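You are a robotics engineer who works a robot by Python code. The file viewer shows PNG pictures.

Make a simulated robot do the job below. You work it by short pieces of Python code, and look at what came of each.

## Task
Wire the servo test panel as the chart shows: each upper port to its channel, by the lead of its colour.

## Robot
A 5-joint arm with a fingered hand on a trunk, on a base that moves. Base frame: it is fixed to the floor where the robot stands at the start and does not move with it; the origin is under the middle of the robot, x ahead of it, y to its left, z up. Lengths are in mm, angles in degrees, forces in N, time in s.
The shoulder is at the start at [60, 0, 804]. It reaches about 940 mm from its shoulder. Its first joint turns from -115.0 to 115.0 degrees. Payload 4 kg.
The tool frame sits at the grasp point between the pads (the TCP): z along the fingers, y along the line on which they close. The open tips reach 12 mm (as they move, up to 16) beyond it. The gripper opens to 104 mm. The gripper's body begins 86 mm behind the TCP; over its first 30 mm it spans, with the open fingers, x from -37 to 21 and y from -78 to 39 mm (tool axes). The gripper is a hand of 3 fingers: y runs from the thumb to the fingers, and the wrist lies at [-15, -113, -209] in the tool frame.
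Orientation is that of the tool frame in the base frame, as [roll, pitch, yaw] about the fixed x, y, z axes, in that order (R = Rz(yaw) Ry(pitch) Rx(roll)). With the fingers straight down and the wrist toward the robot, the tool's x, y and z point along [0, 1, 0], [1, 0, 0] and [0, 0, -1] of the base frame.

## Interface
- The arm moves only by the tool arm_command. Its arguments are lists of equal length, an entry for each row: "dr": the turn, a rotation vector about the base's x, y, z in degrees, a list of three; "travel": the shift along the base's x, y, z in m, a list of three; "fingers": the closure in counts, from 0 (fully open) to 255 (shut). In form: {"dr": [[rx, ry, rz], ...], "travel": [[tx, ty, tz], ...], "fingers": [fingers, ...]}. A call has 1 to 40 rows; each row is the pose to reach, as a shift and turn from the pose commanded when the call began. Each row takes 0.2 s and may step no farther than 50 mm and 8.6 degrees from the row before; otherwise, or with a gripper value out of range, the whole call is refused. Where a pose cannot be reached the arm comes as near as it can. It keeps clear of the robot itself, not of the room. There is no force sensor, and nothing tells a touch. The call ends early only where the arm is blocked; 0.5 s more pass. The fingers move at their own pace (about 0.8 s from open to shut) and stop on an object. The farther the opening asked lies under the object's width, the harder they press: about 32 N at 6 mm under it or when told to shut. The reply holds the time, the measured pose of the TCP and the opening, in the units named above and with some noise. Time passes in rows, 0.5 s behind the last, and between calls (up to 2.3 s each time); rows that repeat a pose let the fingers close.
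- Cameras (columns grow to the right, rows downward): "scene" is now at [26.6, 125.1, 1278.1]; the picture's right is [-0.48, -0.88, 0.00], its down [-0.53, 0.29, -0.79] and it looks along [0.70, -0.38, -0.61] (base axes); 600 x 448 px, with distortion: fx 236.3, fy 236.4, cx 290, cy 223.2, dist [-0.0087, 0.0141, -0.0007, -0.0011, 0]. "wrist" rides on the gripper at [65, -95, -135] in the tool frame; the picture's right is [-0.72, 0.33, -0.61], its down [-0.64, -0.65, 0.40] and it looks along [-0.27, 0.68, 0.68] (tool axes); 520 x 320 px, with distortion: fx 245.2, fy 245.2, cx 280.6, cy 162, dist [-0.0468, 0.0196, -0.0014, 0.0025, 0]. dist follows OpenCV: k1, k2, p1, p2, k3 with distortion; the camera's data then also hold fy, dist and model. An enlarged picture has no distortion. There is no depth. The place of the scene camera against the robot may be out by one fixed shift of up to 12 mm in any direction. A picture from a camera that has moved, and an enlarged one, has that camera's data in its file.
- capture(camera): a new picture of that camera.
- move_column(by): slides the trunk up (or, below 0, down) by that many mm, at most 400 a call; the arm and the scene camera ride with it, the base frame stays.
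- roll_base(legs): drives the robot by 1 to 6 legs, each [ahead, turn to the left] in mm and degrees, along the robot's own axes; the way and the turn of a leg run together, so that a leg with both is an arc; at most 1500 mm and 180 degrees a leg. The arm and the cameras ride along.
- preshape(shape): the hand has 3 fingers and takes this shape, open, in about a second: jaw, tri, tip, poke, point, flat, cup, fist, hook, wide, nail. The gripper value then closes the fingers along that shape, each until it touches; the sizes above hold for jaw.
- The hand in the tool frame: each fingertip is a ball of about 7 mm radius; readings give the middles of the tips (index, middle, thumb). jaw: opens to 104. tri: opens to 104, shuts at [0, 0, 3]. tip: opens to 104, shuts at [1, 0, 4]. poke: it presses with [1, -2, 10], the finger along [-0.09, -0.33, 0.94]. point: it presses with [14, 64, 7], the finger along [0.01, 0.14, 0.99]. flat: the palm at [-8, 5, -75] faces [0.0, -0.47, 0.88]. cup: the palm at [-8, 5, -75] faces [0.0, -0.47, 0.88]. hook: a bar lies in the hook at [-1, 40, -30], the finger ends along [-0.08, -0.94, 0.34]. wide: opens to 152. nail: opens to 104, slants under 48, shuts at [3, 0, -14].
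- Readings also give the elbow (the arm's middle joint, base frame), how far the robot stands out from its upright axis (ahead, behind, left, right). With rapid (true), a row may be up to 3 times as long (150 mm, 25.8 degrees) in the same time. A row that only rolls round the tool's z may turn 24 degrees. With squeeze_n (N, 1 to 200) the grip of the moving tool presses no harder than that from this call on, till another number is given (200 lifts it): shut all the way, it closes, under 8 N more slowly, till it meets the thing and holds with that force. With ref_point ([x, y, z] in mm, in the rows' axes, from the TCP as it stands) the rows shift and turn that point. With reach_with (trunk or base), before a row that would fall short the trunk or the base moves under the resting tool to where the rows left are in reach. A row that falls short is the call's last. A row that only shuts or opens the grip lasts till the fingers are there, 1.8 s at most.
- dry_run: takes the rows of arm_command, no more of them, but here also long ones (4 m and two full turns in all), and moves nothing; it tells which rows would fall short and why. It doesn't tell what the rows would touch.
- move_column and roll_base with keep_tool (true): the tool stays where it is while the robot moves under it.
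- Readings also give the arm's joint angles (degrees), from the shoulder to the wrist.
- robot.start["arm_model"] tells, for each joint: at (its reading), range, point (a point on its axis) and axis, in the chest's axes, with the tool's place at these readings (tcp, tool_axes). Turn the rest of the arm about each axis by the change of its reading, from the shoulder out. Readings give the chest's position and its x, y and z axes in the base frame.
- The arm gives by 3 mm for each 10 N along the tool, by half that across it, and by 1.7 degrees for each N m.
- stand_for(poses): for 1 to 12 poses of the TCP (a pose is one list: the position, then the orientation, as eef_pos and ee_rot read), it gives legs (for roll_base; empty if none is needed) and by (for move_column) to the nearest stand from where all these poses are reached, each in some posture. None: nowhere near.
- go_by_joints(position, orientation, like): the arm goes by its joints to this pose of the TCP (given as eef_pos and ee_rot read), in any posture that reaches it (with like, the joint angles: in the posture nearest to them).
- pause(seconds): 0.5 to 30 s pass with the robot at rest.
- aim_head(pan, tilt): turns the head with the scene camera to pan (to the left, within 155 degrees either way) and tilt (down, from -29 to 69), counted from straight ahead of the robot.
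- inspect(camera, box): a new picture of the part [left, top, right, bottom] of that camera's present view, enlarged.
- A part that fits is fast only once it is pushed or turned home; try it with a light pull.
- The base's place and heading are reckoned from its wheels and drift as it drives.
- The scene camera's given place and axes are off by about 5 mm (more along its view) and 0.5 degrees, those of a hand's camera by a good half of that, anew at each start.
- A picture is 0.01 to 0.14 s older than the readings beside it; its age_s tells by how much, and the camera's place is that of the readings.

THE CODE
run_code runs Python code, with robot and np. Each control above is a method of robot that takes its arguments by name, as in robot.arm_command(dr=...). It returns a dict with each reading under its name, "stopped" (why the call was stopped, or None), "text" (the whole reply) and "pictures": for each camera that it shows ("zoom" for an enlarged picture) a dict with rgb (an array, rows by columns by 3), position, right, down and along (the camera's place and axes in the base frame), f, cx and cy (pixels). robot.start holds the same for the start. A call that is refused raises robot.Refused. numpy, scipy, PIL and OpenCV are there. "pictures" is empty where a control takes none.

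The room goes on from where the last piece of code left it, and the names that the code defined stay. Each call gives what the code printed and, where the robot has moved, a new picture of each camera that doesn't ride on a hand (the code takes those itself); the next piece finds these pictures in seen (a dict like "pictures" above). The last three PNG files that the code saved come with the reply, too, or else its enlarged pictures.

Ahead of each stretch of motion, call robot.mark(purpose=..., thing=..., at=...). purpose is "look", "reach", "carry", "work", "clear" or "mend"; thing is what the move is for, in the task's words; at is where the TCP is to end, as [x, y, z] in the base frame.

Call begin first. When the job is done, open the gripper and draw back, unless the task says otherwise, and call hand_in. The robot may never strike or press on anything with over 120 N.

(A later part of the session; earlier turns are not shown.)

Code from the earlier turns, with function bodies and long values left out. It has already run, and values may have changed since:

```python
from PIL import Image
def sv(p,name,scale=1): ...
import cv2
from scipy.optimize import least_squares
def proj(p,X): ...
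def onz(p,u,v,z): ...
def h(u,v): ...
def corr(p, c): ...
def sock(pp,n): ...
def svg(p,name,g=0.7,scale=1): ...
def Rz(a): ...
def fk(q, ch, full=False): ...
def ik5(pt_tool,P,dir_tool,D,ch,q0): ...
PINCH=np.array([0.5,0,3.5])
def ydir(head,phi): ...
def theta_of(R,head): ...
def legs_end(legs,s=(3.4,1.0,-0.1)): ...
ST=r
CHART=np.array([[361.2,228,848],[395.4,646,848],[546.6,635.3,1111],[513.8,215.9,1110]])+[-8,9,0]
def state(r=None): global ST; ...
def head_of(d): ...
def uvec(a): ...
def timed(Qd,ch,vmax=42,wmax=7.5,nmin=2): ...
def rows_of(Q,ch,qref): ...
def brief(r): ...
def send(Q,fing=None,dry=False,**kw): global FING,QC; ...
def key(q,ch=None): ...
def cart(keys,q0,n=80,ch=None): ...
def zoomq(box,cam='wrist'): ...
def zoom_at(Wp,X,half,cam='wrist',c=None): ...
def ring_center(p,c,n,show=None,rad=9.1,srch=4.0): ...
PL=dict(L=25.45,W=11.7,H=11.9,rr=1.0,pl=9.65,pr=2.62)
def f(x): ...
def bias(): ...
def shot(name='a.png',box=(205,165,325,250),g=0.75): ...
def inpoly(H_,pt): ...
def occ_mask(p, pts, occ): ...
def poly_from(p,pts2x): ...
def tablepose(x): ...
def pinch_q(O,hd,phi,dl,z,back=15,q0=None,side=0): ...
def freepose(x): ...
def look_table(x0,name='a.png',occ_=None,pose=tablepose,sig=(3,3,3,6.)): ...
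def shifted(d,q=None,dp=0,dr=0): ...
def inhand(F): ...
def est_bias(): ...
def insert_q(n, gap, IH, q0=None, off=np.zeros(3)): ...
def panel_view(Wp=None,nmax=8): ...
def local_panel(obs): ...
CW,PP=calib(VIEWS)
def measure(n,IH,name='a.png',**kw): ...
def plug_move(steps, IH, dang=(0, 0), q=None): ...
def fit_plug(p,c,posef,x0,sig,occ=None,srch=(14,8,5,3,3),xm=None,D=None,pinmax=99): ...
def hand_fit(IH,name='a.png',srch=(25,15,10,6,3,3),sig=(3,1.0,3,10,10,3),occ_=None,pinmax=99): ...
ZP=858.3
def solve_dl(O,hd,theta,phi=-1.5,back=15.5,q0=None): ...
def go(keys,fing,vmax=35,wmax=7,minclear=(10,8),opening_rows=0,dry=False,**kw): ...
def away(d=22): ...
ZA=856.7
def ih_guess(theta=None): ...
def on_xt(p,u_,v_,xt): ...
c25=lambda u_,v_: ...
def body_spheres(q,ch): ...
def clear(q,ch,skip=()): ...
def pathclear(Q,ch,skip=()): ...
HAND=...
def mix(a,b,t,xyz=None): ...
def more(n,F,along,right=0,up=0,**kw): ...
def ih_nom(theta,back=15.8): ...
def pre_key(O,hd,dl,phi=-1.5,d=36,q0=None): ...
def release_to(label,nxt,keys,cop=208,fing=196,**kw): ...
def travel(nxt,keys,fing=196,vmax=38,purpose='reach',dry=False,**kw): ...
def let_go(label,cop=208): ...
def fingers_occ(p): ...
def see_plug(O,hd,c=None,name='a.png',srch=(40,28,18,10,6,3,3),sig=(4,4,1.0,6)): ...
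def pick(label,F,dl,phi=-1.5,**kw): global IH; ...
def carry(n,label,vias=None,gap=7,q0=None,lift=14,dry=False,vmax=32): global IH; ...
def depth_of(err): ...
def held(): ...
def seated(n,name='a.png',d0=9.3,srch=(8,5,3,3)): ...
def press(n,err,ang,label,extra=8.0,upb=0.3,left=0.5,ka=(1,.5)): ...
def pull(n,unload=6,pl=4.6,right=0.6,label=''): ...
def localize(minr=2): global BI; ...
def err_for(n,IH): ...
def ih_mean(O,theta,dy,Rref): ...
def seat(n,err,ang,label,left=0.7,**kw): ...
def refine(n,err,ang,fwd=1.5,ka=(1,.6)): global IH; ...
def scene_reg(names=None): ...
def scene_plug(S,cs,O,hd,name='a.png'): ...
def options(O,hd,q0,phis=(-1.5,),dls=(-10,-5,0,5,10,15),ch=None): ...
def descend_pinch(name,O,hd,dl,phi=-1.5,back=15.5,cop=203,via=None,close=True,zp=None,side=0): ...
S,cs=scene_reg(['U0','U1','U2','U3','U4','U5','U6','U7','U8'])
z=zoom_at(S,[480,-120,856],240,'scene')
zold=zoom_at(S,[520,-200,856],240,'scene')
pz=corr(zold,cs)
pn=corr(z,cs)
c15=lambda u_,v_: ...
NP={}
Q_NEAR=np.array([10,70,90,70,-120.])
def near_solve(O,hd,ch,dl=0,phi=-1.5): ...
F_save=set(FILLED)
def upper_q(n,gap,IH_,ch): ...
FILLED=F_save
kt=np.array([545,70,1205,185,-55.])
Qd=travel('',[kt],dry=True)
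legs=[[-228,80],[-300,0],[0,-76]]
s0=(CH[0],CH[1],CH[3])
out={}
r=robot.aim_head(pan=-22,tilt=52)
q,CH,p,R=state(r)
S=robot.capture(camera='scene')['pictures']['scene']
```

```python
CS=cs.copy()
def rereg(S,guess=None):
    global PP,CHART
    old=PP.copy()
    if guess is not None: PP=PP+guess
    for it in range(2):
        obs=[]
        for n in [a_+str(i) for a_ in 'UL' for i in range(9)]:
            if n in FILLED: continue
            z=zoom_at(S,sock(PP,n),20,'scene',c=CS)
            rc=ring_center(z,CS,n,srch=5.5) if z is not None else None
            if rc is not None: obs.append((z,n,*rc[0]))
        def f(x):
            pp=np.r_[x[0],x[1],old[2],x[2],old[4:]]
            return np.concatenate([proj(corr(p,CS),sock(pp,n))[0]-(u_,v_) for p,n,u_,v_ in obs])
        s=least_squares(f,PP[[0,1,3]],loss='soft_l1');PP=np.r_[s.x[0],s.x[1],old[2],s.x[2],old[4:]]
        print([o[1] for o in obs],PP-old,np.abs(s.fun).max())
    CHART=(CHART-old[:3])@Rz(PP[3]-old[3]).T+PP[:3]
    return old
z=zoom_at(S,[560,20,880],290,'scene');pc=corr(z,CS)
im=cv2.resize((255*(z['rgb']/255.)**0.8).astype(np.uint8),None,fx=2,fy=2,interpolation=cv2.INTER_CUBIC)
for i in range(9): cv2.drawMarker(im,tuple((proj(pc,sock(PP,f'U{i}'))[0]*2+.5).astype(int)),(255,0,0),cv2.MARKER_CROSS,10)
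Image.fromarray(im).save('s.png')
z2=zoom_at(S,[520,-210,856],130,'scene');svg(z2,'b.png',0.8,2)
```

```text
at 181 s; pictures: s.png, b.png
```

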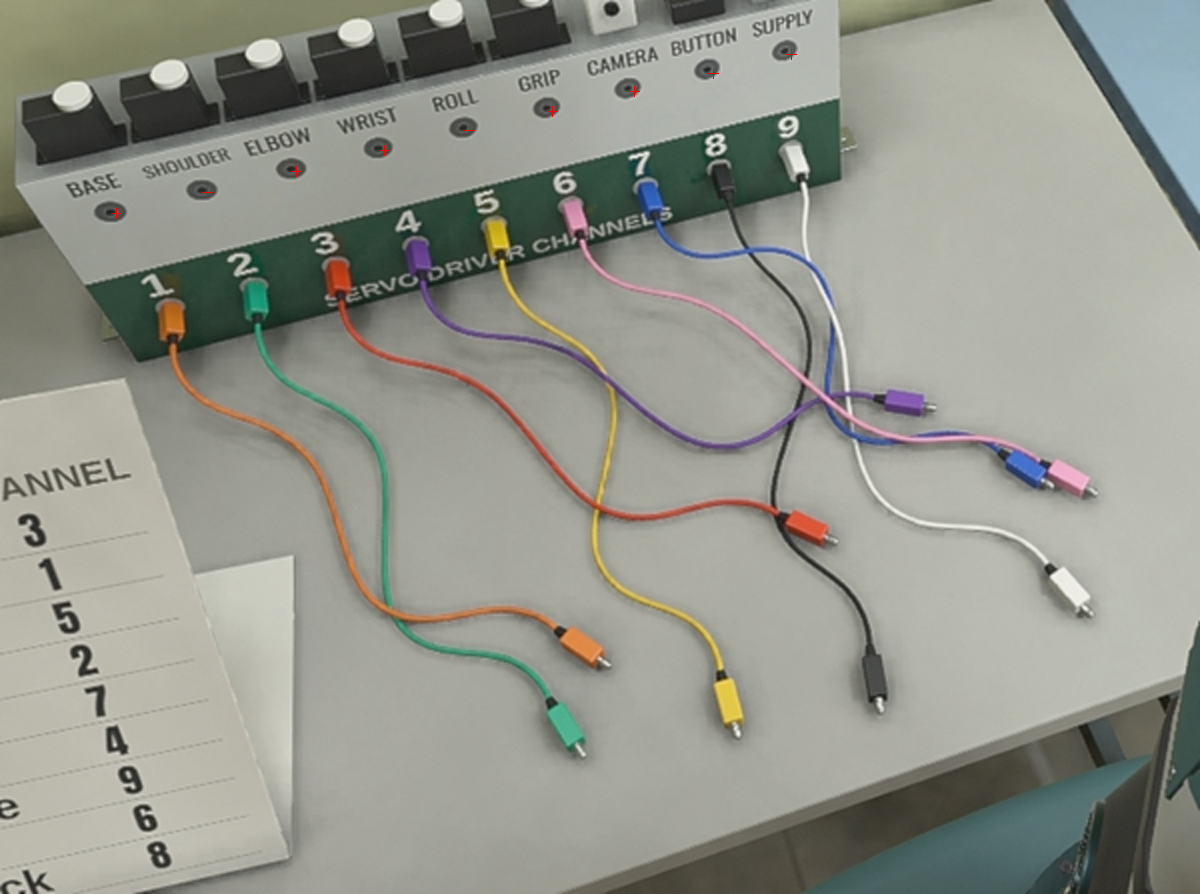

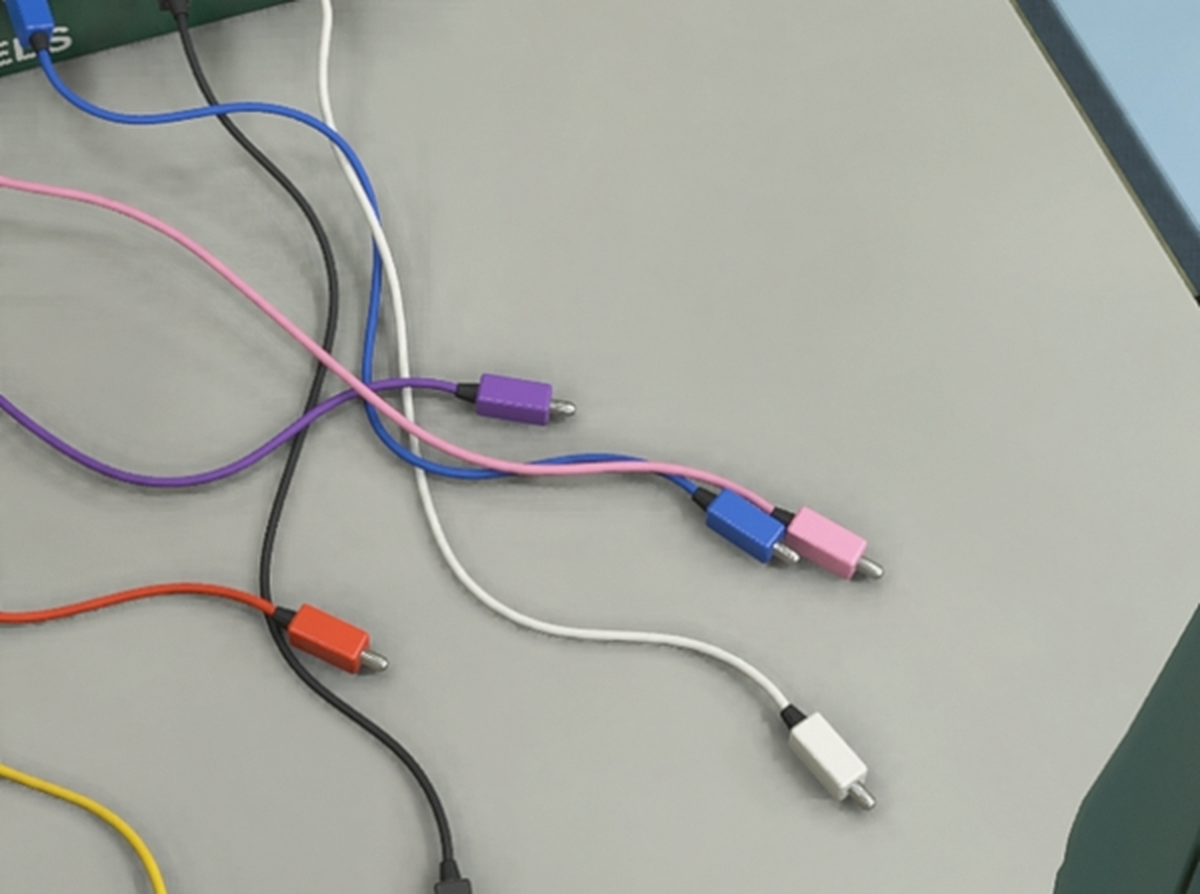

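```python
import inspect as _i
names=['rereg','scene_plug','scene_reg','near_solve','upper_q','pick','carry','seat','travel','go','pre_key','pinch_q','descend_pinch','see_plug','localize','insert_q','let_go','away','press','pull','refine','measure','bias','key','state','send','clear','options','theta_of']
QC=state()[0];BI=np.zeros(3);print(QC,state()[1],CH)
S=robot.capture(camera='scene')['pictures']['scene']
old=rereg(S);print(PP)
S,cs=scene_reg()
dP=np.r_[PP[:2]-old[:2],0]
ims=[]
from PIL import Image
for n in ['pink','blue','purple','white','red']:
    O,hd=NP[n];O2=Rz(PP[3]-old[3])@(O-old[:3])+PP[:3];O2[2]=ZA
    F=scene_plug(S,cs,O2,hd+PP[3]-old[3],name='t_%s.png'%n);print(n,O2,F['O'])
    NP[n]=(F['O'],F['x'][3]);ims.append(Image.open('t_%s.png'%n).resize((500,500)))
W=Image.new('RGB',(1500,1000))
for i,im in enumerate(ims): W.paste(im,((i%3)*500,(i//3)*500))
W.save('all.png')
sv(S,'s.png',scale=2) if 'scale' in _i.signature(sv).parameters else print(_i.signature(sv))
```

```text
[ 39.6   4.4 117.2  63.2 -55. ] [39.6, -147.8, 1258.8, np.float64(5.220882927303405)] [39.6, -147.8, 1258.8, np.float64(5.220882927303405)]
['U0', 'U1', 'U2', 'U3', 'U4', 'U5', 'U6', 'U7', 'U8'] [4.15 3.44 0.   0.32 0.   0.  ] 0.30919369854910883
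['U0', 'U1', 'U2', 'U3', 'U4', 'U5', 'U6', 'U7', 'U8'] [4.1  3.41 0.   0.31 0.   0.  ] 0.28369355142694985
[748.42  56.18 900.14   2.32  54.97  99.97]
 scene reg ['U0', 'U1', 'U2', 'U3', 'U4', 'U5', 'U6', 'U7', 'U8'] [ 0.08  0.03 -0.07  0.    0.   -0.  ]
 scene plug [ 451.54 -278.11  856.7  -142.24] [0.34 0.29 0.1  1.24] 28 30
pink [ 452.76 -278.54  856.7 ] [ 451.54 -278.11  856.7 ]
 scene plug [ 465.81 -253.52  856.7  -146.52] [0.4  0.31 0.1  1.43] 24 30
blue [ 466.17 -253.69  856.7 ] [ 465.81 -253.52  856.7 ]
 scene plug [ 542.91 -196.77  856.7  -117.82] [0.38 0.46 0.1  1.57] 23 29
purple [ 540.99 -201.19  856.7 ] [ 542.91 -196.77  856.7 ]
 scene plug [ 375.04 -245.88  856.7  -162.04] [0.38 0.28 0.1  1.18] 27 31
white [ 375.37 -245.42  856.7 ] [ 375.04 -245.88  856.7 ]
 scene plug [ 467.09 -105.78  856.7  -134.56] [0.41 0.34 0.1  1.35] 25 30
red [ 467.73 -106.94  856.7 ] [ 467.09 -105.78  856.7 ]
at 181 s; pictures: t_red.png, all.png, s.png
```

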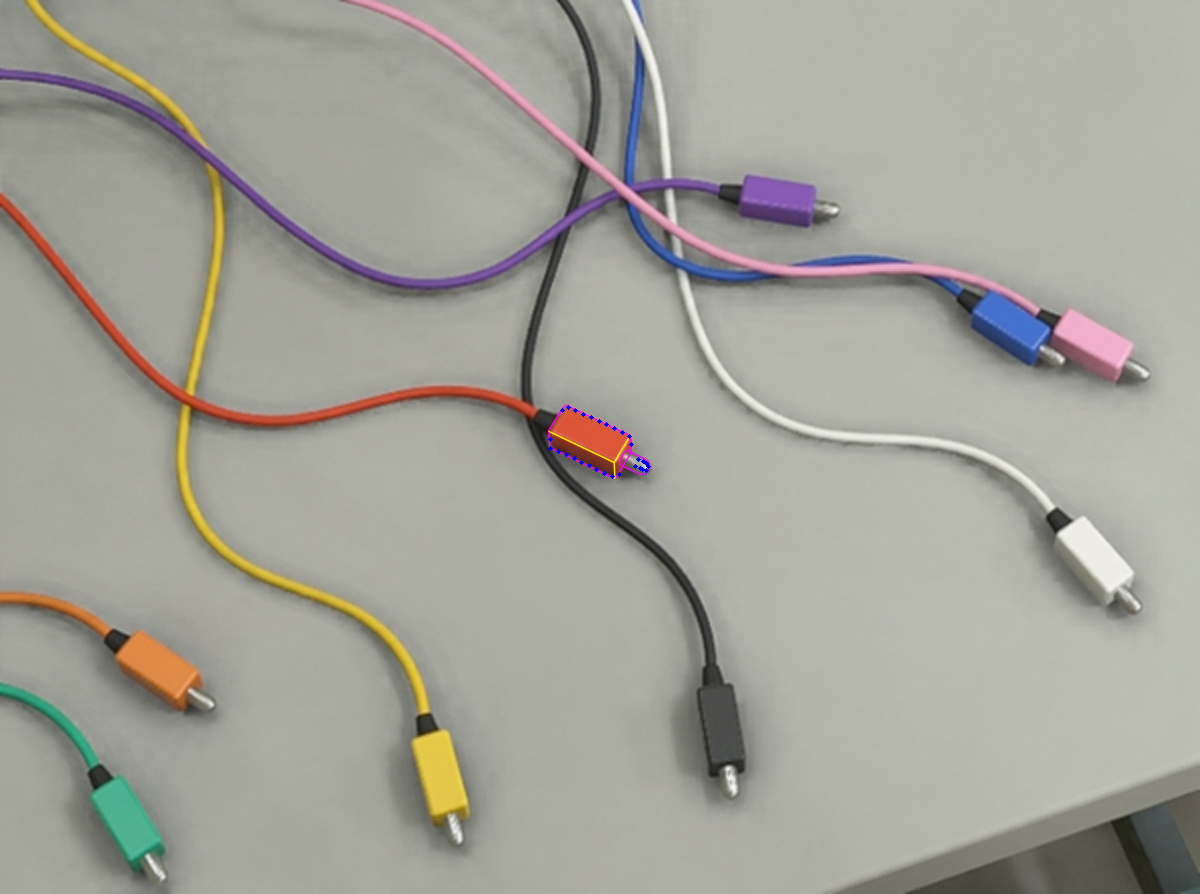

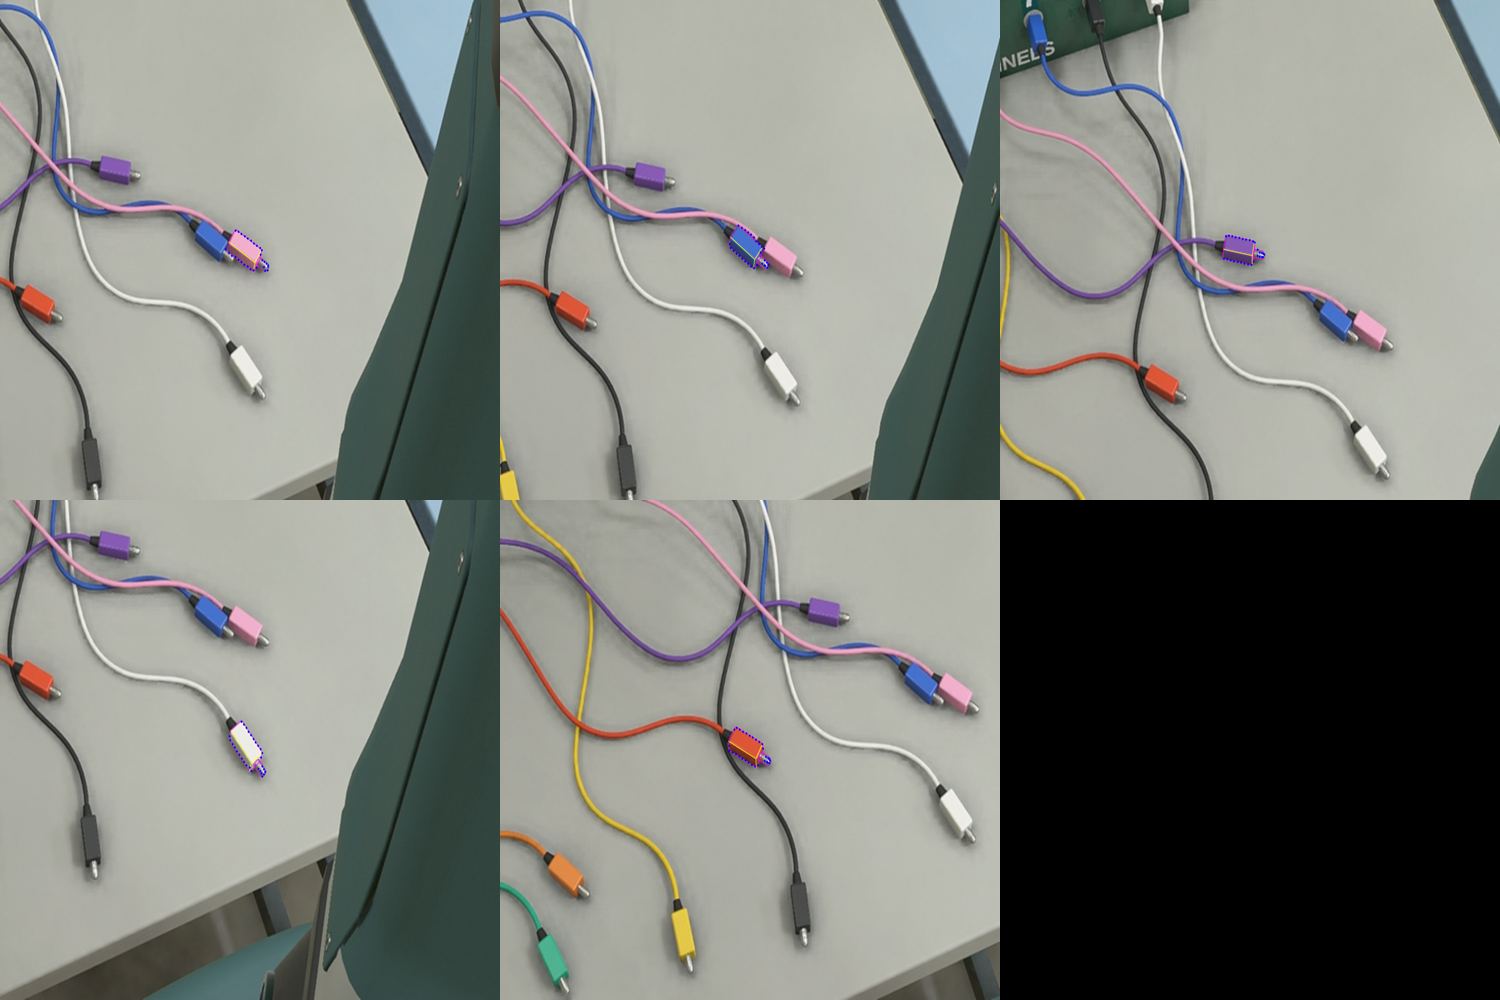

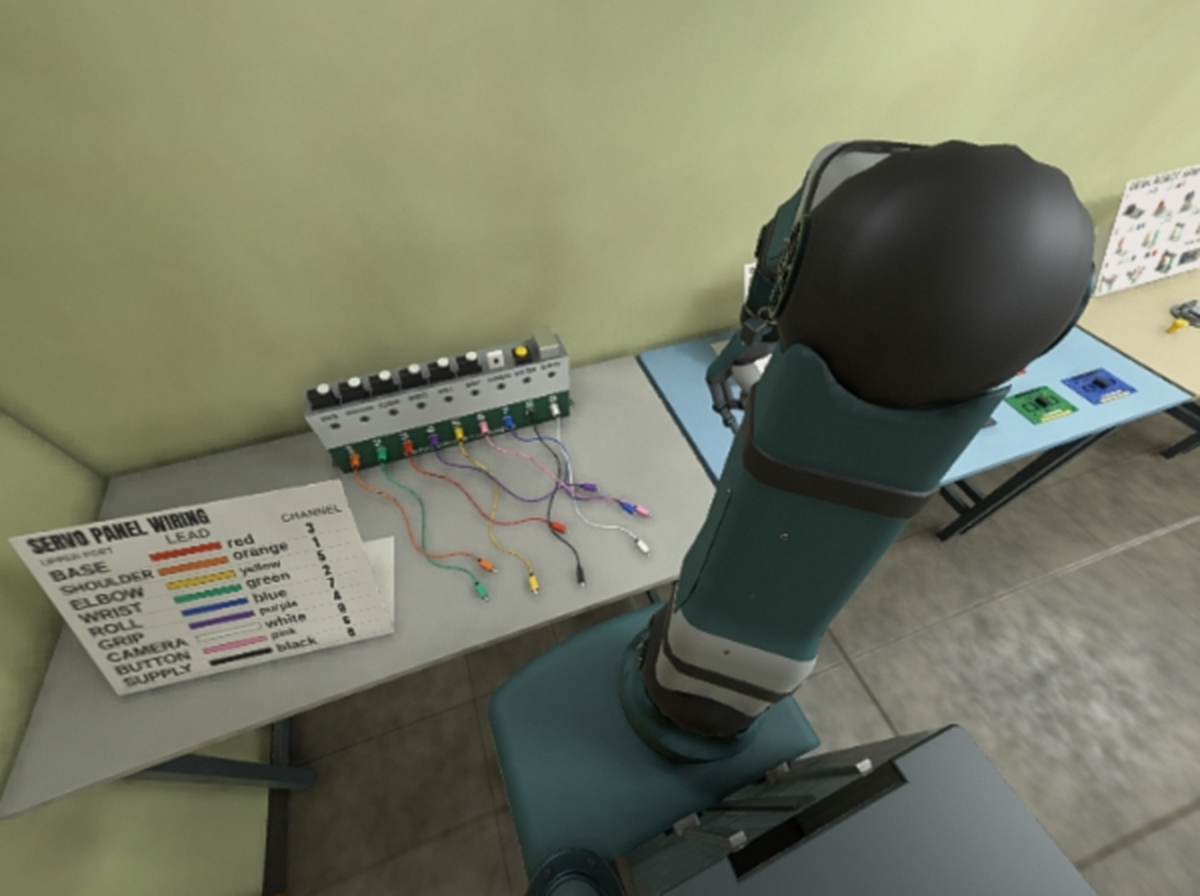

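```python
print(PL,PINCH,ST['fingertips'],Q_NEAR)
k=zoom_at(S,np.array([458,-262,ZA]),14,'scene',c=cs);sv(k,'a.png')
k2=zoomq((145,160,295,245),'scene');sv(k2,'b.png')
for n,un in [('pink','U7'),('blue','U4'),('purple','U5'),('white','U6'),('red','U0')]:
    O,hd=NP[n]
    print(n,O,hd)
    for dl in (-8,-4,0,4,8,14):
        q,th=near_solve(O,hd,CH,dl)
        if th is None: print('  ',dl,'-');continue
        IH_=ih_nom(th,15.5);qu,e=upper_q(un,7,IH_,CH)
        print('  ',dl,'th %.0f'%th,q,'| up',qu,round(e,2),clear(upper_q(un,-9.4,IH_,CH)[0],CH)['panel'])
```

```text
{'L': 25.45, 'W': 11.7, 'H': 11.9, 'rr': 1.0, 'pl': 9.65, 'pr': 2.62} [0.5 0.  3.5] [[-0.2, 19.7, 3.7], [-9.0, -4.2, -46.9], [0.4, -21.1, 2.0]] [  10.   70.   90.   70. -120.]
pink [ 451.54 -278.11  856.7 ] -142.2351846424265
   -8 th 56 [  18.31   92.84   46.14  105.41 -113.44] | up [  4.16  45.64 111.66 -18.68 129.9 ] 0.0 (8.2, 'tipI')
   -4 th 46 [  18.38   84.32   59.43   93.75 -121.27] | up [  4.68  44.35 108.17  -7.7  119.87] 0.0 (8.1, 'tipI')
   0 th 39 [  18.53   78.93   67.75   85.91 -128.16] | up [  4.99  44.06 104.45   1.54 113.28] 0.0 (8.1, 'tipI')
   4 th 32 [  18.75   75.07   73.71   80.09 -134.56] | up [  5.2  44.4 100.7   9.5 108.4] 0.0 (8.0, 'tipI')
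   8 th 27 [  19.02   72.15   78.25   75.6  -140.66] | up [  5.36  45.13  96.97  16.52 104.5 ] 0.0 (8.0, 'tipI')
   14 th 20 [  19.52   68.95   83.29   70.58 -149.49] | up [ 5.53 46.73 91.44 25.83 99.74] 0.0 (8.0, 'tipI')
blue [ 465.81 -253.52  856.7 ] -146.524322421499
   -8 -
   -4 -
   0 th 56 [  14.45   95.07   41.4   108.24 -113.11] | up [-11.95  48.34 108.11 -19.85 152.09] 0.0 (8.2, 'tipI')
   4 th 46 [  14.51   85.76   56.19   95.77 -120.99] | up [-11.22  46.8  104.88  -8.33 139.75] 0.0 (8.1, 'tipI')
   8 th 39 [  14.66   80.09   65.03   87.63 -127.9 ] | up [-10.77  46.34 101.26   1.32 131.77] 0.0 (8.1, 'tipI')
   14 th 30 [  15.     74.47   73.79   79.2  -137.39] | up [-10.34  46.83  95.63  13.38 123.57] 0.0 (8.0, 'tipI')
purple [ 542.91 -196.77  856.7 ] -117.8172047223189
   -8 th 33 [   5.59   86.41   47.45   95.6  -133.47] | up [ -5.38  45.25 100.14   8.18 120.93] 0.0 (8.0, 'tipI')
   -4 th 28 [   5.81   82.09   54.73   89.67 -139.55] | up [ -5.17  45.85  96.47  15.39 116.49] 0.0 (8.0, 'tipI')
   0 th 23 [   6.08   78.96   59.95   85.24 -145.43] | up [ -5.    46.75  92.82  21.86 112.84] 0.0 (8.0, 'tipI')
   4 th 19 [   6.38   76.6    63.9    81.84 -151.18] | up [ -4.87  47.87  89.17  27.79 109.71] 0.0 (8.0, 'tipI')
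   8 th 15 [   6.71   74.78   66.93   79.22 -156.84] | up [ -4.76  49.18  85.51  33.33 106.94] 0.0 (8.0, 'tipI')
   14 th 9 [   7.27   72.83   70.18   76.46 -165.23] | up [ -4.62  51.43  79.9   41.17 103.22] 0.0 (8.0, 'tipI')
white [ 375.04 -245.88  856.7 ] -162.03817880642822
   -8 -
   -4 -
   0 -
   4 -
   8 th 81 [ 16.72 101.08  47.57 115.   -96.71] | up [ -3.19  50.27 114.31 -36.82 172.  ] 6.74 (8.0, 'tipI')
   14 th 55 [  16.43   81.08   75.33   87.34 -114.1 ] | up [ -1.23  45.87 111.1  -17.94 136.11] 0.0 (8.2, 'tipI')
red [ 467.09 -105.78  856.7 ] -134.55939637130302
   -8 -
   -4 -
   0 -
   4 -
   8 -
   14 th 48 [  -7.98   84.8    59.26   94.43 -120.05] | up [-29.44  57.25  87.44  -8.92 164.82] 0.0 (8.1, 'tipI')
at 181 s; pictures: a.png, b.png
```

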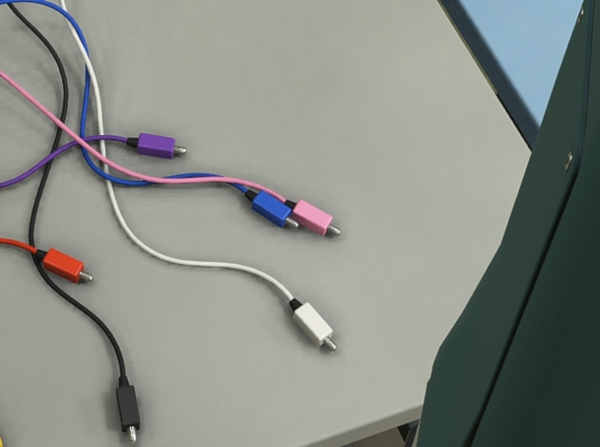

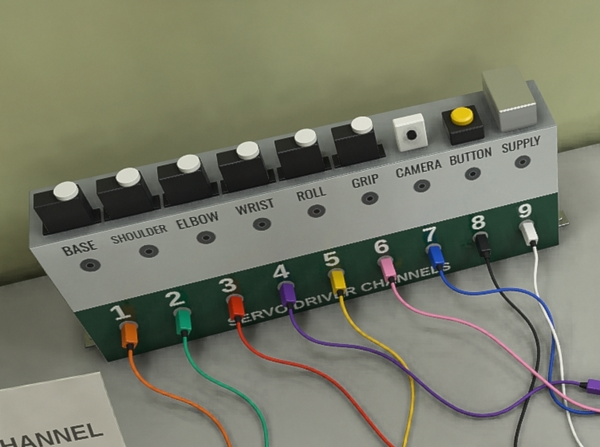

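```python
O,hd=NP['pink'];qn,th=near_solve(O,hd,CH,0)
kp=pre_key(O,hd,0,q0=qn);k0=key(QC);print(k0,kp)
travel('pink lead, loose plug',[kp],196,dry=True)
r=travel('pink lead, loose plug',[kp],196)
F=see_plug(O,hd)
Wp=robot.capture(camera='wrist')['pictures']['wrist'];sv(Wp,'w.png',scale=2)
```

```text
[ 360.26 -347.11 1205.88  184.8   -55.  ] [ 479.5  -279.    888.99  232.59 -128.16]
16 rows {'chart': (435.5, 'fore'), 'panel': (84.0, 'fore'), 'table': (35.5, 'tipT'), 'plugs': (144.1, 'wrist')} later (139.6, 'wrist')
16 rows {'chart': (435.5, 'fore'), 'panel': (84.0, 'fore'), 'table': (35.5, 'tipT'), 'plugs': (144.1, 'wrist')} later (139.6, 'wrist')
t 184.4 stopped None pos [482.7, -276.6, 892.0] rot [177.9, -38.6, -141.7] open 24.9 tips [[-0.2, 19.7, 3.7], [-9.0, -4.2, -46.9], [0.4, -21.1, 2.0]] q [  19.4   76.7   65.7   90.2 -128.3] chest [39.8, -147.8, 1258.8]
   off target [1.1  0.91 0.59] [0.13 0.06 0.15]
    ["joints allow a turn about the tool's z of: [0.0, 0.0]"]
 no rings; BI [ 0.55  0.34 -0.02]
 plug [ 449.98 -279.35  855.22 -137.79] [0.26 0.14 0.41 0.15] 107 / 123 moved [-1.56 -1.24]
at 184 s; pictures: scene, a.png, w.png
```

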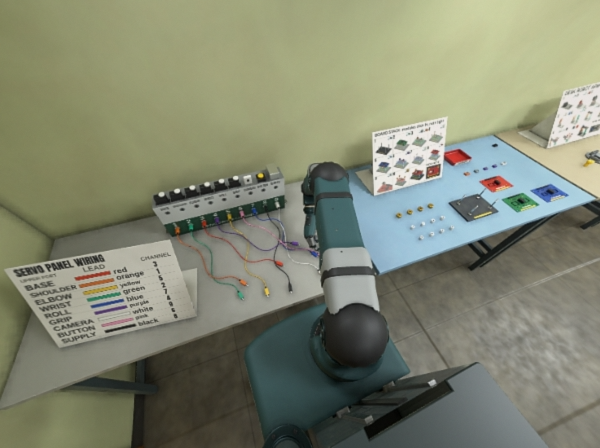

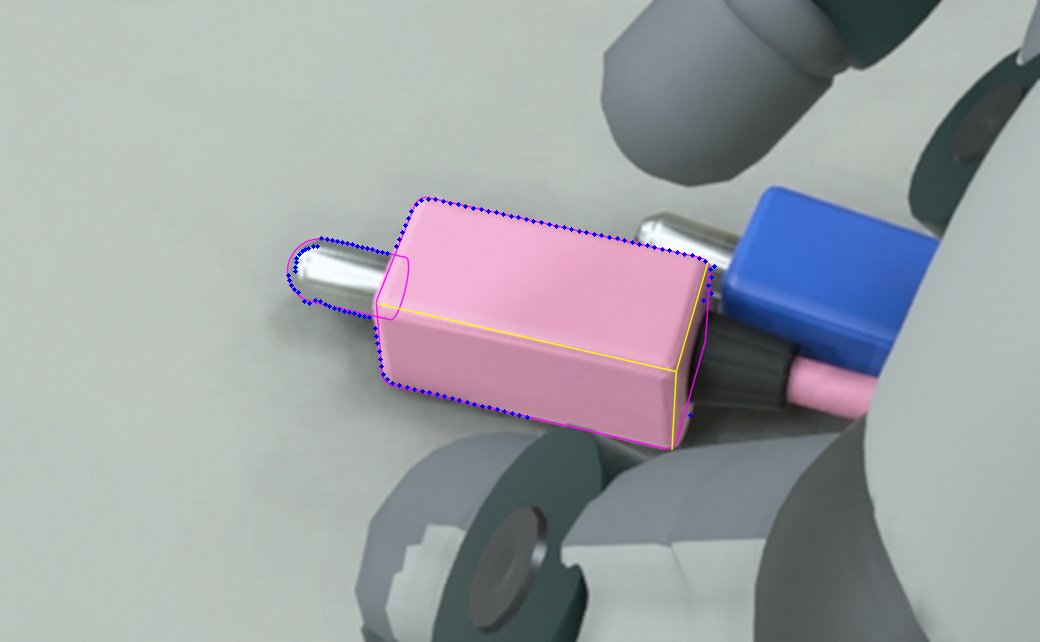

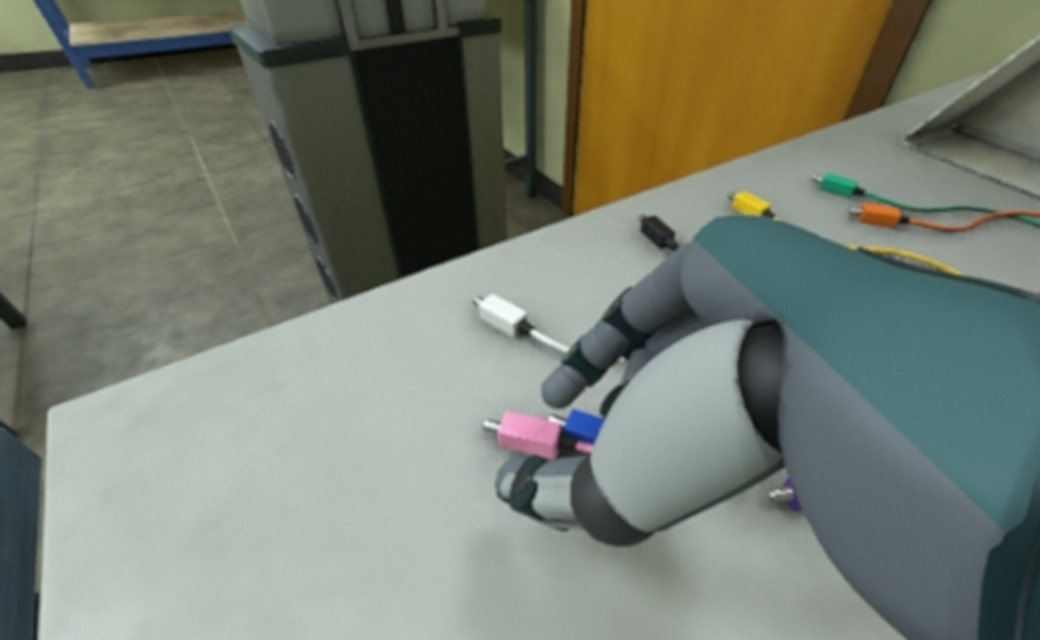

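```python
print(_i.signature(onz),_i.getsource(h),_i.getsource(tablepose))
Fs=[]
for i in range(4):
    c=localize();F=see_plug(F['O'],F['x'][3],c=c);Fs.append(F['x'])
print(np.mean(Fs,0))
k=F['pic'];kc=corr(k,c);u=uvec(F['x'][3]);l=uvec(F['x'][3]+90)
for nm,(a,b),dz in [('pin tip',(637,232),0),('pin base',(735,262),0),('blue top front far',(775,187),5.95),('blue top front near',(724,281),5.95)]:
    P=onz(kc,*h(a,b),F['O'][2]+dz);d=P-F['O'];print(nm,'back %.1f right %.1f'%(-d@u,-d@l))
print(HAND)
for back in (9,12,15.5):
    IH_=ih_nom(36,back);q=upper_q('U7',-9.4,IH_,CH)[0];Rp=Rz(PP[3])
    print(back,sorted([(round(float(-(Rp.T@(c_-PP[:3]))[0]-r_),1),n) for n,c_,r_ in body_spheres(q,CH)])[:5])
options(F['O'],F['x'][3],QC,dls=(-8,-6,-4,-2,0,2))
```

```text
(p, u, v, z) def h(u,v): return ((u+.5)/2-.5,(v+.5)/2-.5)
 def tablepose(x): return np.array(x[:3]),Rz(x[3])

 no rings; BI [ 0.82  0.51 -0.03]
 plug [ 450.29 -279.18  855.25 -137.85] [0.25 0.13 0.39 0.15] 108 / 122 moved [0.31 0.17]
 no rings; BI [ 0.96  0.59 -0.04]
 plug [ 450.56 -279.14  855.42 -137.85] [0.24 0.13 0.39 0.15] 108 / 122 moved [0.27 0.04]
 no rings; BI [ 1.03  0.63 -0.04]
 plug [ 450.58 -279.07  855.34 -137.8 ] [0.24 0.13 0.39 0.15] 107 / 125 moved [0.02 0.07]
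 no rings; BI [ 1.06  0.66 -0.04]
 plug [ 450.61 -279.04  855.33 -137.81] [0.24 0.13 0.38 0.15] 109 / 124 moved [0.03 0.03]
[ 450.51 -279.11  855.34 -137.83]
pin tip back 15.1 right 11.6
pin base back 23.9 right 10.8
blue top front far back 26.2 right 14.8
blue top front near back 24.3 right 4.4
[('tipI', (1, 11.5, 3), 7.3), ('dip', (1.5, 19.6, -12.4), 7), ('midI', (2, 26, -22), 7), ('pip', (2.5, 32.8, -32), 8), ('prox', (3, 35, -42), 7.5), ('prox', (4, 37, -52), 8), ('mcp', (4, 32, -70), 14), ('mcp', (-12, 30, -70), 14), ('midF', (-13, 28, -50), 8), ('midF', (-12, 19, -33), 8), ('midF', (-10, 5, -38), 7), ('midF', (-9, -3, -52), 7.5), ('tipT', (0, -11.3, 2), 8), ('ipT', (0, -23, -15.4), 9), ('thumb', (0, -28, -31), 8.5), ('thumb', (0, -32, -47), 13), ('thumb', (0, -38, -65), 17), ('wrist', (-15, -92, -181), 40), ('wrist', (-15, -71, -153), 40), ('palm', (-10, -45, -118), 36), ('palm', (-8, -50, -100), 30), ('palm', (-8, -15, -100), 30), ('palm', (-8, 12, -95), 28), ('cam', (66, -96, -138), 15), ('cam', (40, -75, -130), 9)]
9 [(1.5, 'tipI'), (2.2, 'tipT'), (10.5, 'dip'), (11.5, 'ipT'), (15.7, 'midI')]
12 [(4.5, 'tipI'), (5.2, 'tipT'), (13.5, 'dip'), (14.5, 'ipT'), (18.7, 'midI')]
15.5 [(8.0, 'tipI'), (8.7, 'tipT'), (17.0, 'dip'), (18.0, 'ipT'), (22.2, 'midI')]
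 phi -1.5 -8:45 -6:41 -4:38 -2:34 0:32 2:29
at 184 s; pictures: a.png
```

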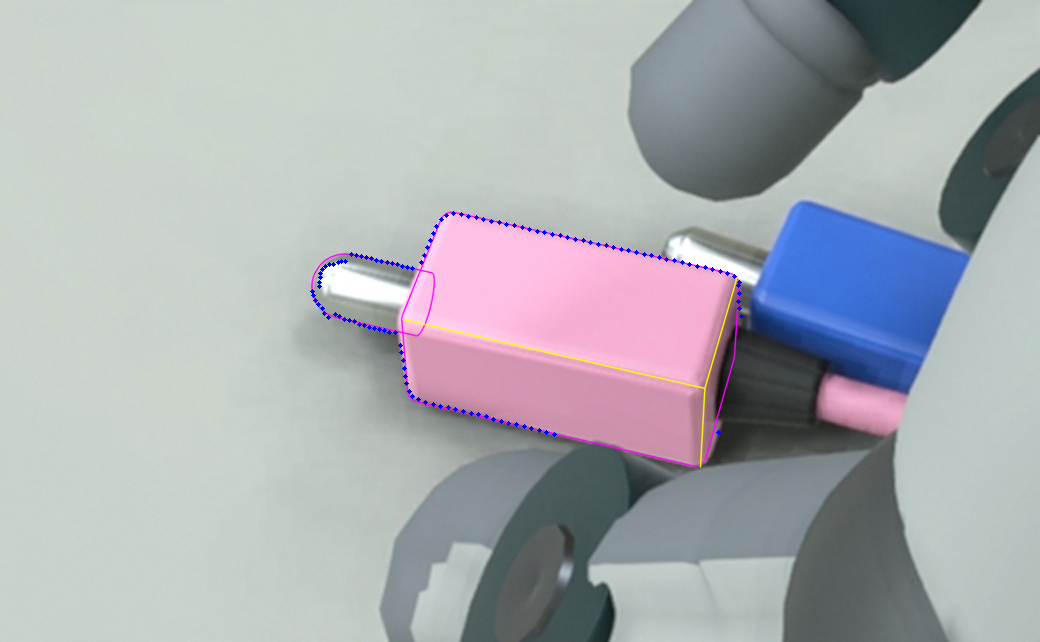

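```python
O=np.array([450.6,-279.05,855.4]);hd=-137.8;dl=-1.5;zp=857.4
qa=pinch_q(O,hd,-1.5,dl,zp,9,side=1.5);qg=pinch_q(O,hd,-1.5,dl,zp,13,side=2.2);ka=key(qa);kg=key(qg);k0=key(QC)
Qd=cart([k0,mix(k0,ka,.8,ka[:3]+0.1*(k0[:3]-ka[:3])*[1,1,0]+[0,0,13]),ka],QC,50);Q=timed(Qd,CH,vmax=14,wmax=5)
n0=len(Q);cop=205
f=[200,cop]+[cop]*(n0-2)
Q=np.vstack([Q,[(qa+qg)/2,qg,qg,shifted([0,0,-.3],qg),shifted([0,0,-.4],qg),shifted([0,0,-.4],qg)]]);f+=[cop,cop+2,cop+6,222,238,255]
robot.mark(purpose='reach',thing='pink lead, loose plug',at=fk(qg,CH)[0].round().tolist())
r=send(Q,f,squeeze_n=6)
g=ih_nom(33.5,13)
F2=hand_fit(g,srch=(35,25,15,10,6,3,3),sig=(3,2,2,6,4,8));IH=inhand(F2);print(held(),IH[0],g[0],F2['x'],F2['inl'],F2['n'])
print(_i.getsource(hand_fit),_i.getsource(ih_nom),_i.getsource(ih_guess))
```

```text
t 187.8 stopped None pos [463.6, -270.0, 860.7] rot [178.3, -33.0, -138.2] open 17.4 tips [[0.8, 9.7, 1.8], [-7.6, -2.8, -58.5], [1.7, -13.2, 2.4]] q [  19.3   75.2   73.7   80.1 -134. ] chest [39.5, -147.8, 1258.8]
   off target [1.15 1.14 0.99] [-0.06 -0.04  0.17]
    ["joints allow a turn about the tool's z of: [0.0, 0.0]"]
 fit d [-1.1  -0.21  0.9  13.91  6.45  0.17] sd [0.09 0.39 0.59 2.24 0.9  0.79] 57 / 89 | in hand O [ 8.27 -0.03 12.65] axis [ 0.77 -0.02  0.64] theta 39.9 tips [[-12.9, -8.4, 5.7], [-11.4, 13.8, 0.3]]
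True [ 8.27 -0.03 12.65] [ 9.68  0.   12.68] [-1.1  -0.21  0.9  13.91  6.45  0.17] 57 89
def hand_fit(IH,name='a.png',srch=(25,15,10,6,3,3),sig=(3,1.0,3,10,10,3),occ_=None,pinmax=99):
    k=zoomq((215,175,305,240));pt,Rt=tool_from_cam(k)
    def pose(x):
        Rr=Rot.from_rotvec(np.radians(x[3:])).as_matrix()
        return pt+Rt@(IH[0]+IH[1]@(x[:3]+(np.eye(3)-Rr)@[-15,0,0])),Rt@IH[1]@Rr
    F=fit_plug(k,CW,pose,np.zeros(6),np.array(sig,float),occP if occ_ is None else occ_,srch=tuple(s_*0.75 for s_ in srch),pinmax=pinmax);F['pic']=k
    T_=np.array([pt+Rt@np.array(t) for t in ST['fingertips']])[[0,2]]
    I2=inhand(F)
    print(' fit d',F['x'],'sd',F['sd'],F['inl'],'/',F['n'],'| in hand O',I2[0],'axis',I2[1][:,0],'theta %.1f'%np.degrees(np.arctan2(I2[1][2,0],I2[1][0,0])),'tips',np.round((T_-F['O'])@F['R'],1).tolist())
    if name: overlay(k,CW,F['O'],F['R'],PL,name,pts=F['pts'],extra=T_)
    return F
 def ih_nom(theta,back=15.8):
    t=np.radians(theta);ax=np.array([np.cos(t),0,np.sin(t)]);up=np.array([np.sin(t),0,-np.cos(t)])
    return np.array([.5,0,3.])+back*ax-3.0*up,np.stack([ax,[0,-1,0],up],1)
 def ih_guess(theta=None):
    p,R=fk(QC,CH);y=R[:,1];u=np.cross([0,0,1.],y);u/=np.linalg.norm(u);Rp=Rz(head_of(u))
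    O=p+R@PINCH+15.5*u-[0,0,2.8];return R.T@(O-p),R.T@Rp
at 188 s; pictures: scene, a.png
```

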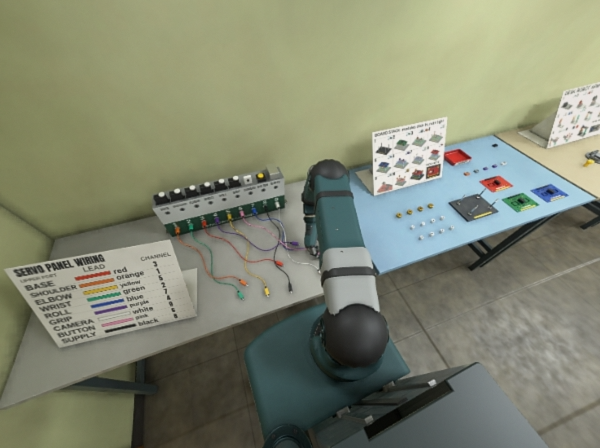

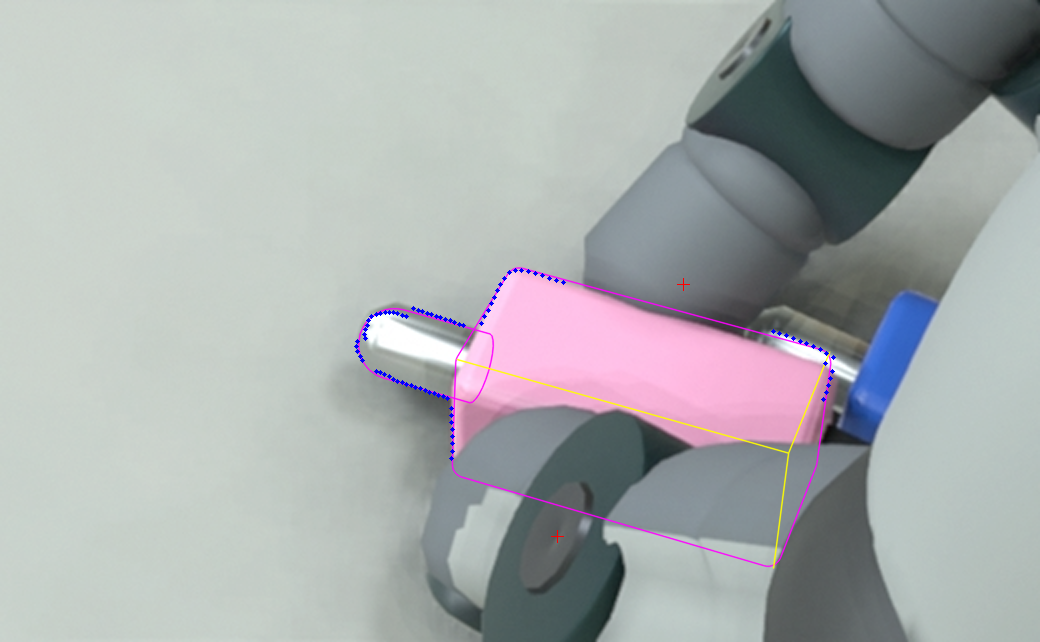

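```python
g=ih_nom(33.5,12)
F2=hand_fit(g,srch=(15,10,6,3,3),sig=(2,1,1.5,1.5,1.0,4));IH=inhand(F2)
def plan_up(n,gap=7,lift=14,prof=((.22,.10,.45),(.55,.42,.92),(.88,.84,1.0)),side=0,vmax=32,wmax=7.6):
    qs=insert_q(n,gap,IH,q0=upper_q(n,gap,IH,CH)[0]);ks=key(qs);k0=key(QC);d=ks[:3]-k0[:3]
    keys=[k0,k0+[0,0,lift,0,0]]+[mix(k0,ks,t,k0[:3]+d*[a_,min(1,a_*1.15),b_]+[0,side*np.sin(np.pi*a_),0]) for t,a_,b_ in prof]+[ks]
    Qd=cart(keys,QC,200);Q=timed(Qd,CH,vmax=vmax,wmax=wmax);pcl=pathclear(Qd[::3],CH);print(len(Q),'rows',pcl,qs)
    return Qd,Q,pcl
Qd,Q,pcl=plan_up('U7')
for q in Q[::3]:
    p,R=fk(q,CH);A=R@IH[1];print(q,(p+R@IH[0]).round(),'head %.0f pitch %.0f roll %.0f'%(head_of(A[:,0]),np.degrees(np.arcsin(A[2,0])),np.degrees(np.arcsin(A[2,1]))))
print(send(np.vstack([[QC],Q])[:40],255,dry=True)['text'])
```

```text
fit d [-0.2  -1.26 -0.43 -0.64  1.56  4.49] sd [0.07 0.27 0.4  1.35 0.71 0.52] 55 / 90 | in hand O [ 8.18  0.09 12.69] axis [ 0.82 -0.08  0.57] theta 35.1 tips [[-13.0, -8.7, 4.6], [-10.1, 14.1, 4.9]]
35 rows {'chart': (348.6, 'wrist'), 'panel': (23.6, 'tipT'), 'table': (-0.5, 'tipT'), 'plugs': (82.2, 'tipI')} [  4.96  44.57  99.78  11.39 114.26]
[  19.42   73.88   74.78   80.53 -133.98] [ 452. -280.  863.] head -135 pitch -2 roll -2
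[  17.92   67.57   79.78   76.28 -115.22] [ 459. -273.  900.] head -147 pitch 5 roll 11
[ 16.84  64.61  81.74  70.54 -92.45] [ 468. -263.  913.] head -165 pitch 9 roll 26
[ 16.23  61.03  83.47  65.74 -69.95] [ 482. -250.  930.] head 175 pitch 6 roll 40
[ 15.52  56.85  84.79  61.91 -47.34] [ 503. -232.  952.] head 155 pitch -2 roll 50
[ 14.72  52.74  86.06  58.03 -24.61] [ 531. -211.  971.] head 135 pitch -11 roll 53
[13.82 49.14 88.03 52.9  -1.78] [ 561. -190.  984.] head 113 pitch -19 roll 49
[12.36 46.16 91.09 45.91 21.59] [ 594. -167.  988.] head 89 pitch -24 roll 42
[ 9.89 43.79 94.38 37.81 45.88] [ 632. -139.  993.] head 64 pitch -23 roll 36
[ 7.53 42.67 97.23 28.93 70.05] [ 670. -117.  996.] head 41 pitch -16 roll 33
[ 6.08 43.   99.27 19.65 93.37] [ 706. -110.  999.] head 20 pitch -7 roll 36
[  5.04  44.4   99.8   12.03 112.62] [ 735. -110. 1000.] head 4 pitch -1 roll 42
would fall short: row 28, 29, 30, 31, 32, 33, 34, 35, 36 (row 28: the arm can't take that pose from this posture; short by 13.0 mm and 351.0 degrees; another posture of the arm reaches the last pose; with reach_with the robot looks for a place from which the rows are in reach)
fingertips at the last pose, as now bent (base frame): [[725.0, -119.0, 998.0], [685.0, -139.0, 1041.0], [727.0, -102.0, 1014.0]]
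at 188 s; pictures: scene, a.png
```

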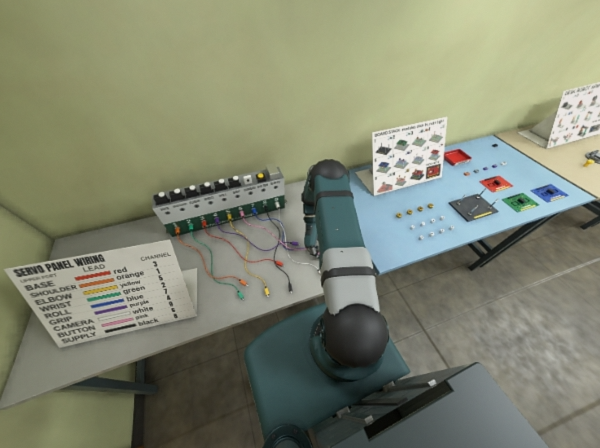

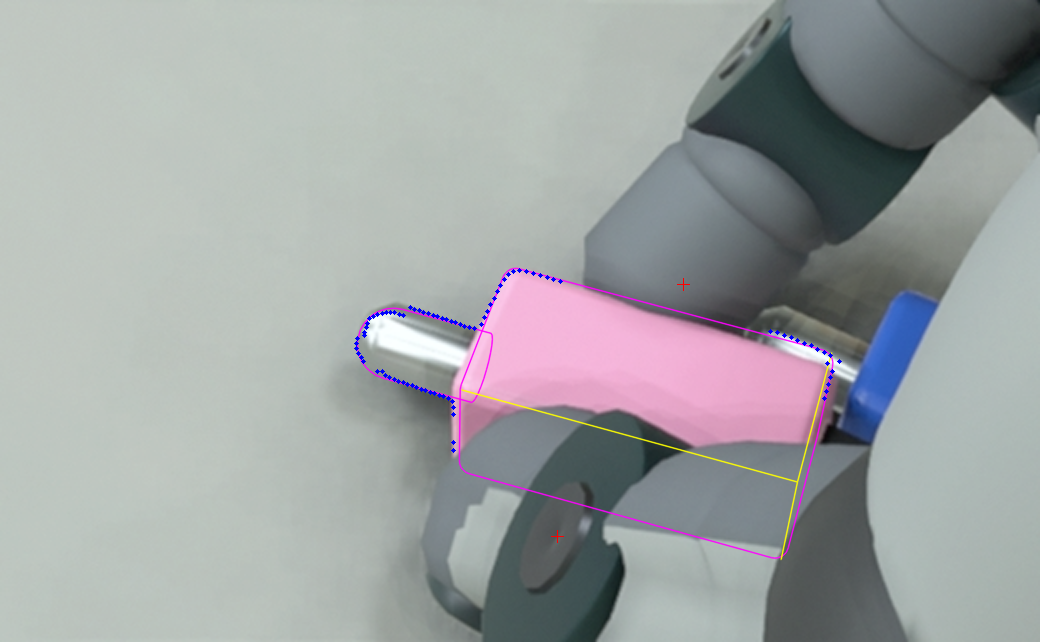

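```python
_rows_of0=rows_of
def rows_of(Q,ch,qref):
    dr,tr=_rows_of0(Q,ch,qref);out=[];prev=np.zeros(3)
    for v in dr:
        v=np.array(v,float);a=np.linalg.norm(v)
        if a>1e-6:
            w=v*(1-360/a)
            if np.linalg.norm(w-prev)<np.linalg.norm(v-prev): v=w
        out.append(v.tolist());prev=v
    return out,tr
QQ=np.vstack([[QC],Q]);dr,tr=rows_of(QQ,CH,QC);print(np.linalg.norm(dr,axis=1).round(),np.linalg.norm(np.diff(dr,axis=0),axis=1).round(1))
print(send(QQ,255,dry=True)['text'])
```

```text
[  0.   0.   3.  11.  19.  26.  34.  41.  49.  57.  64.  72.  79.  87.  94. 101. 109. 116. 123. 130. 137. 144. 151. 158. 165. 171. 177. 184. 190. 195. 201.
 207. 212. 216. 219. 220.] [ 0.   3.3  7.7  7.7  7.7  7.7  7.7  7.7  7.7  7.7  7.7  7.7  7.7  7.7  7.7  7.8  7.8  7.9  7.9  8.   8.1  8.2  8.4  8.6  8.8  9.1  9.5  9.8 10.2 10.6 11.2
 11.7 11.5  7.3  2.8]
every row is in reach
fingertips at the last pose, as now bent (base frame): [[725.0, -119.0, 998.0], [685.0, -139.0, 1041.0], [727.0, -102.0, 1014.0]]
at 188 s; pictures: scene
```

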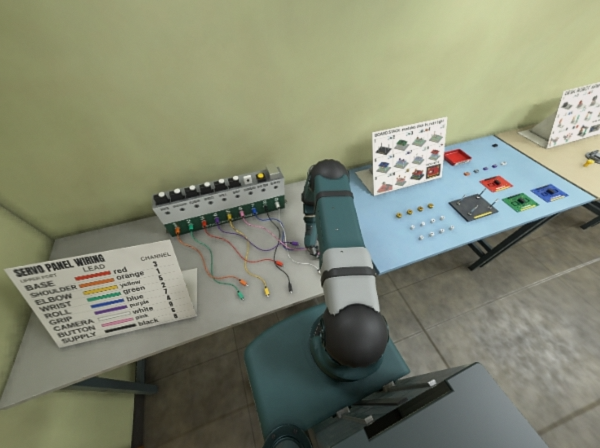

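```python
def carry_up(n,label,**kw):
    global IH
    Qd,Q,pcl=plan_up(n,**kw);assert pcl['chart'][0]>10 and pcl['panel'][0]>5 and pcl['plugs'][0]>1 and len(Q)<40
    robot.mark(purpose='carry',thing=label,at=fk(Q[-1],CH)[0].round().tolist())
    try: r=send(np.vstack([[QC],Q]),255,squeeze_n=15)
    except robot.Refused as e:
        print('refused',e);r=send(np.vstack([[QC],Q]),255,squeeze_n=15,rapid=True)
    F,err,ang=measure(n,IH,srch=(35,25,15,10,6,3,3),sig=(3,2,2,6,8,8));IH=inhand(F)
    return F,err,ang
IH=ih_nom(34.5,12)
F,err,ang=carry_up('U7','pink plug to BUTTON port',gap=8)
Wp=robot.capture(camera='wrist')['pictures']['wrist'];sv(Wp,'w.png',scale=2)
```

```text
35 rows {'chart': (347.3, 'fore'), 'panel': (24.7, 'tipI'), 'table': (-0.5, 'tipT'), 'plugs': (81.6, 'tipI')} [  5.19  44.37 101.67   7.04 109.9 ]
t 195.6 stopped None pos [722.7, -113.7, 1004.1] rot [-133.2, -25.4, -22.2] open 11.5 tips [[0.9, 10.1, 3.1], [-7.4, -1.8, -58.2], [2.1, -12.4, 3.7]] q [  5.2  44.4 101.9   6.6 109.8] chest [39.7, -147.7, 1258.8]
   off target [0.26 0.26 0.05] [-0.09 -0.19 -0.13]
    ["joints allow a turn about the tool's z of: [0.0, 0.0]"]
 fit d [-0.13  0.75  1.79  0.15  3.13  1.5 ] sd [0.12 0.39 0.59 2.41 0.83 0.67] 66 / 91 | in hand O [ 9.11 -1.14 11.38] axis [ 0.79 -0.03  0.61] theta 37.6 tips [[-11.8, -10.9, 1.6], [-9.9, 11.5, 1.8]]
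 rings ['U8', 'U7', 'U6'] shift [-0.56  0.31  0.65 -0.02 -0.    0.04] 
 TIP along -8.40 right -0.47 up 1.05 | axis right -3.2 up -1.1
at 196 s; pictures: scene, a.png, w.png
```

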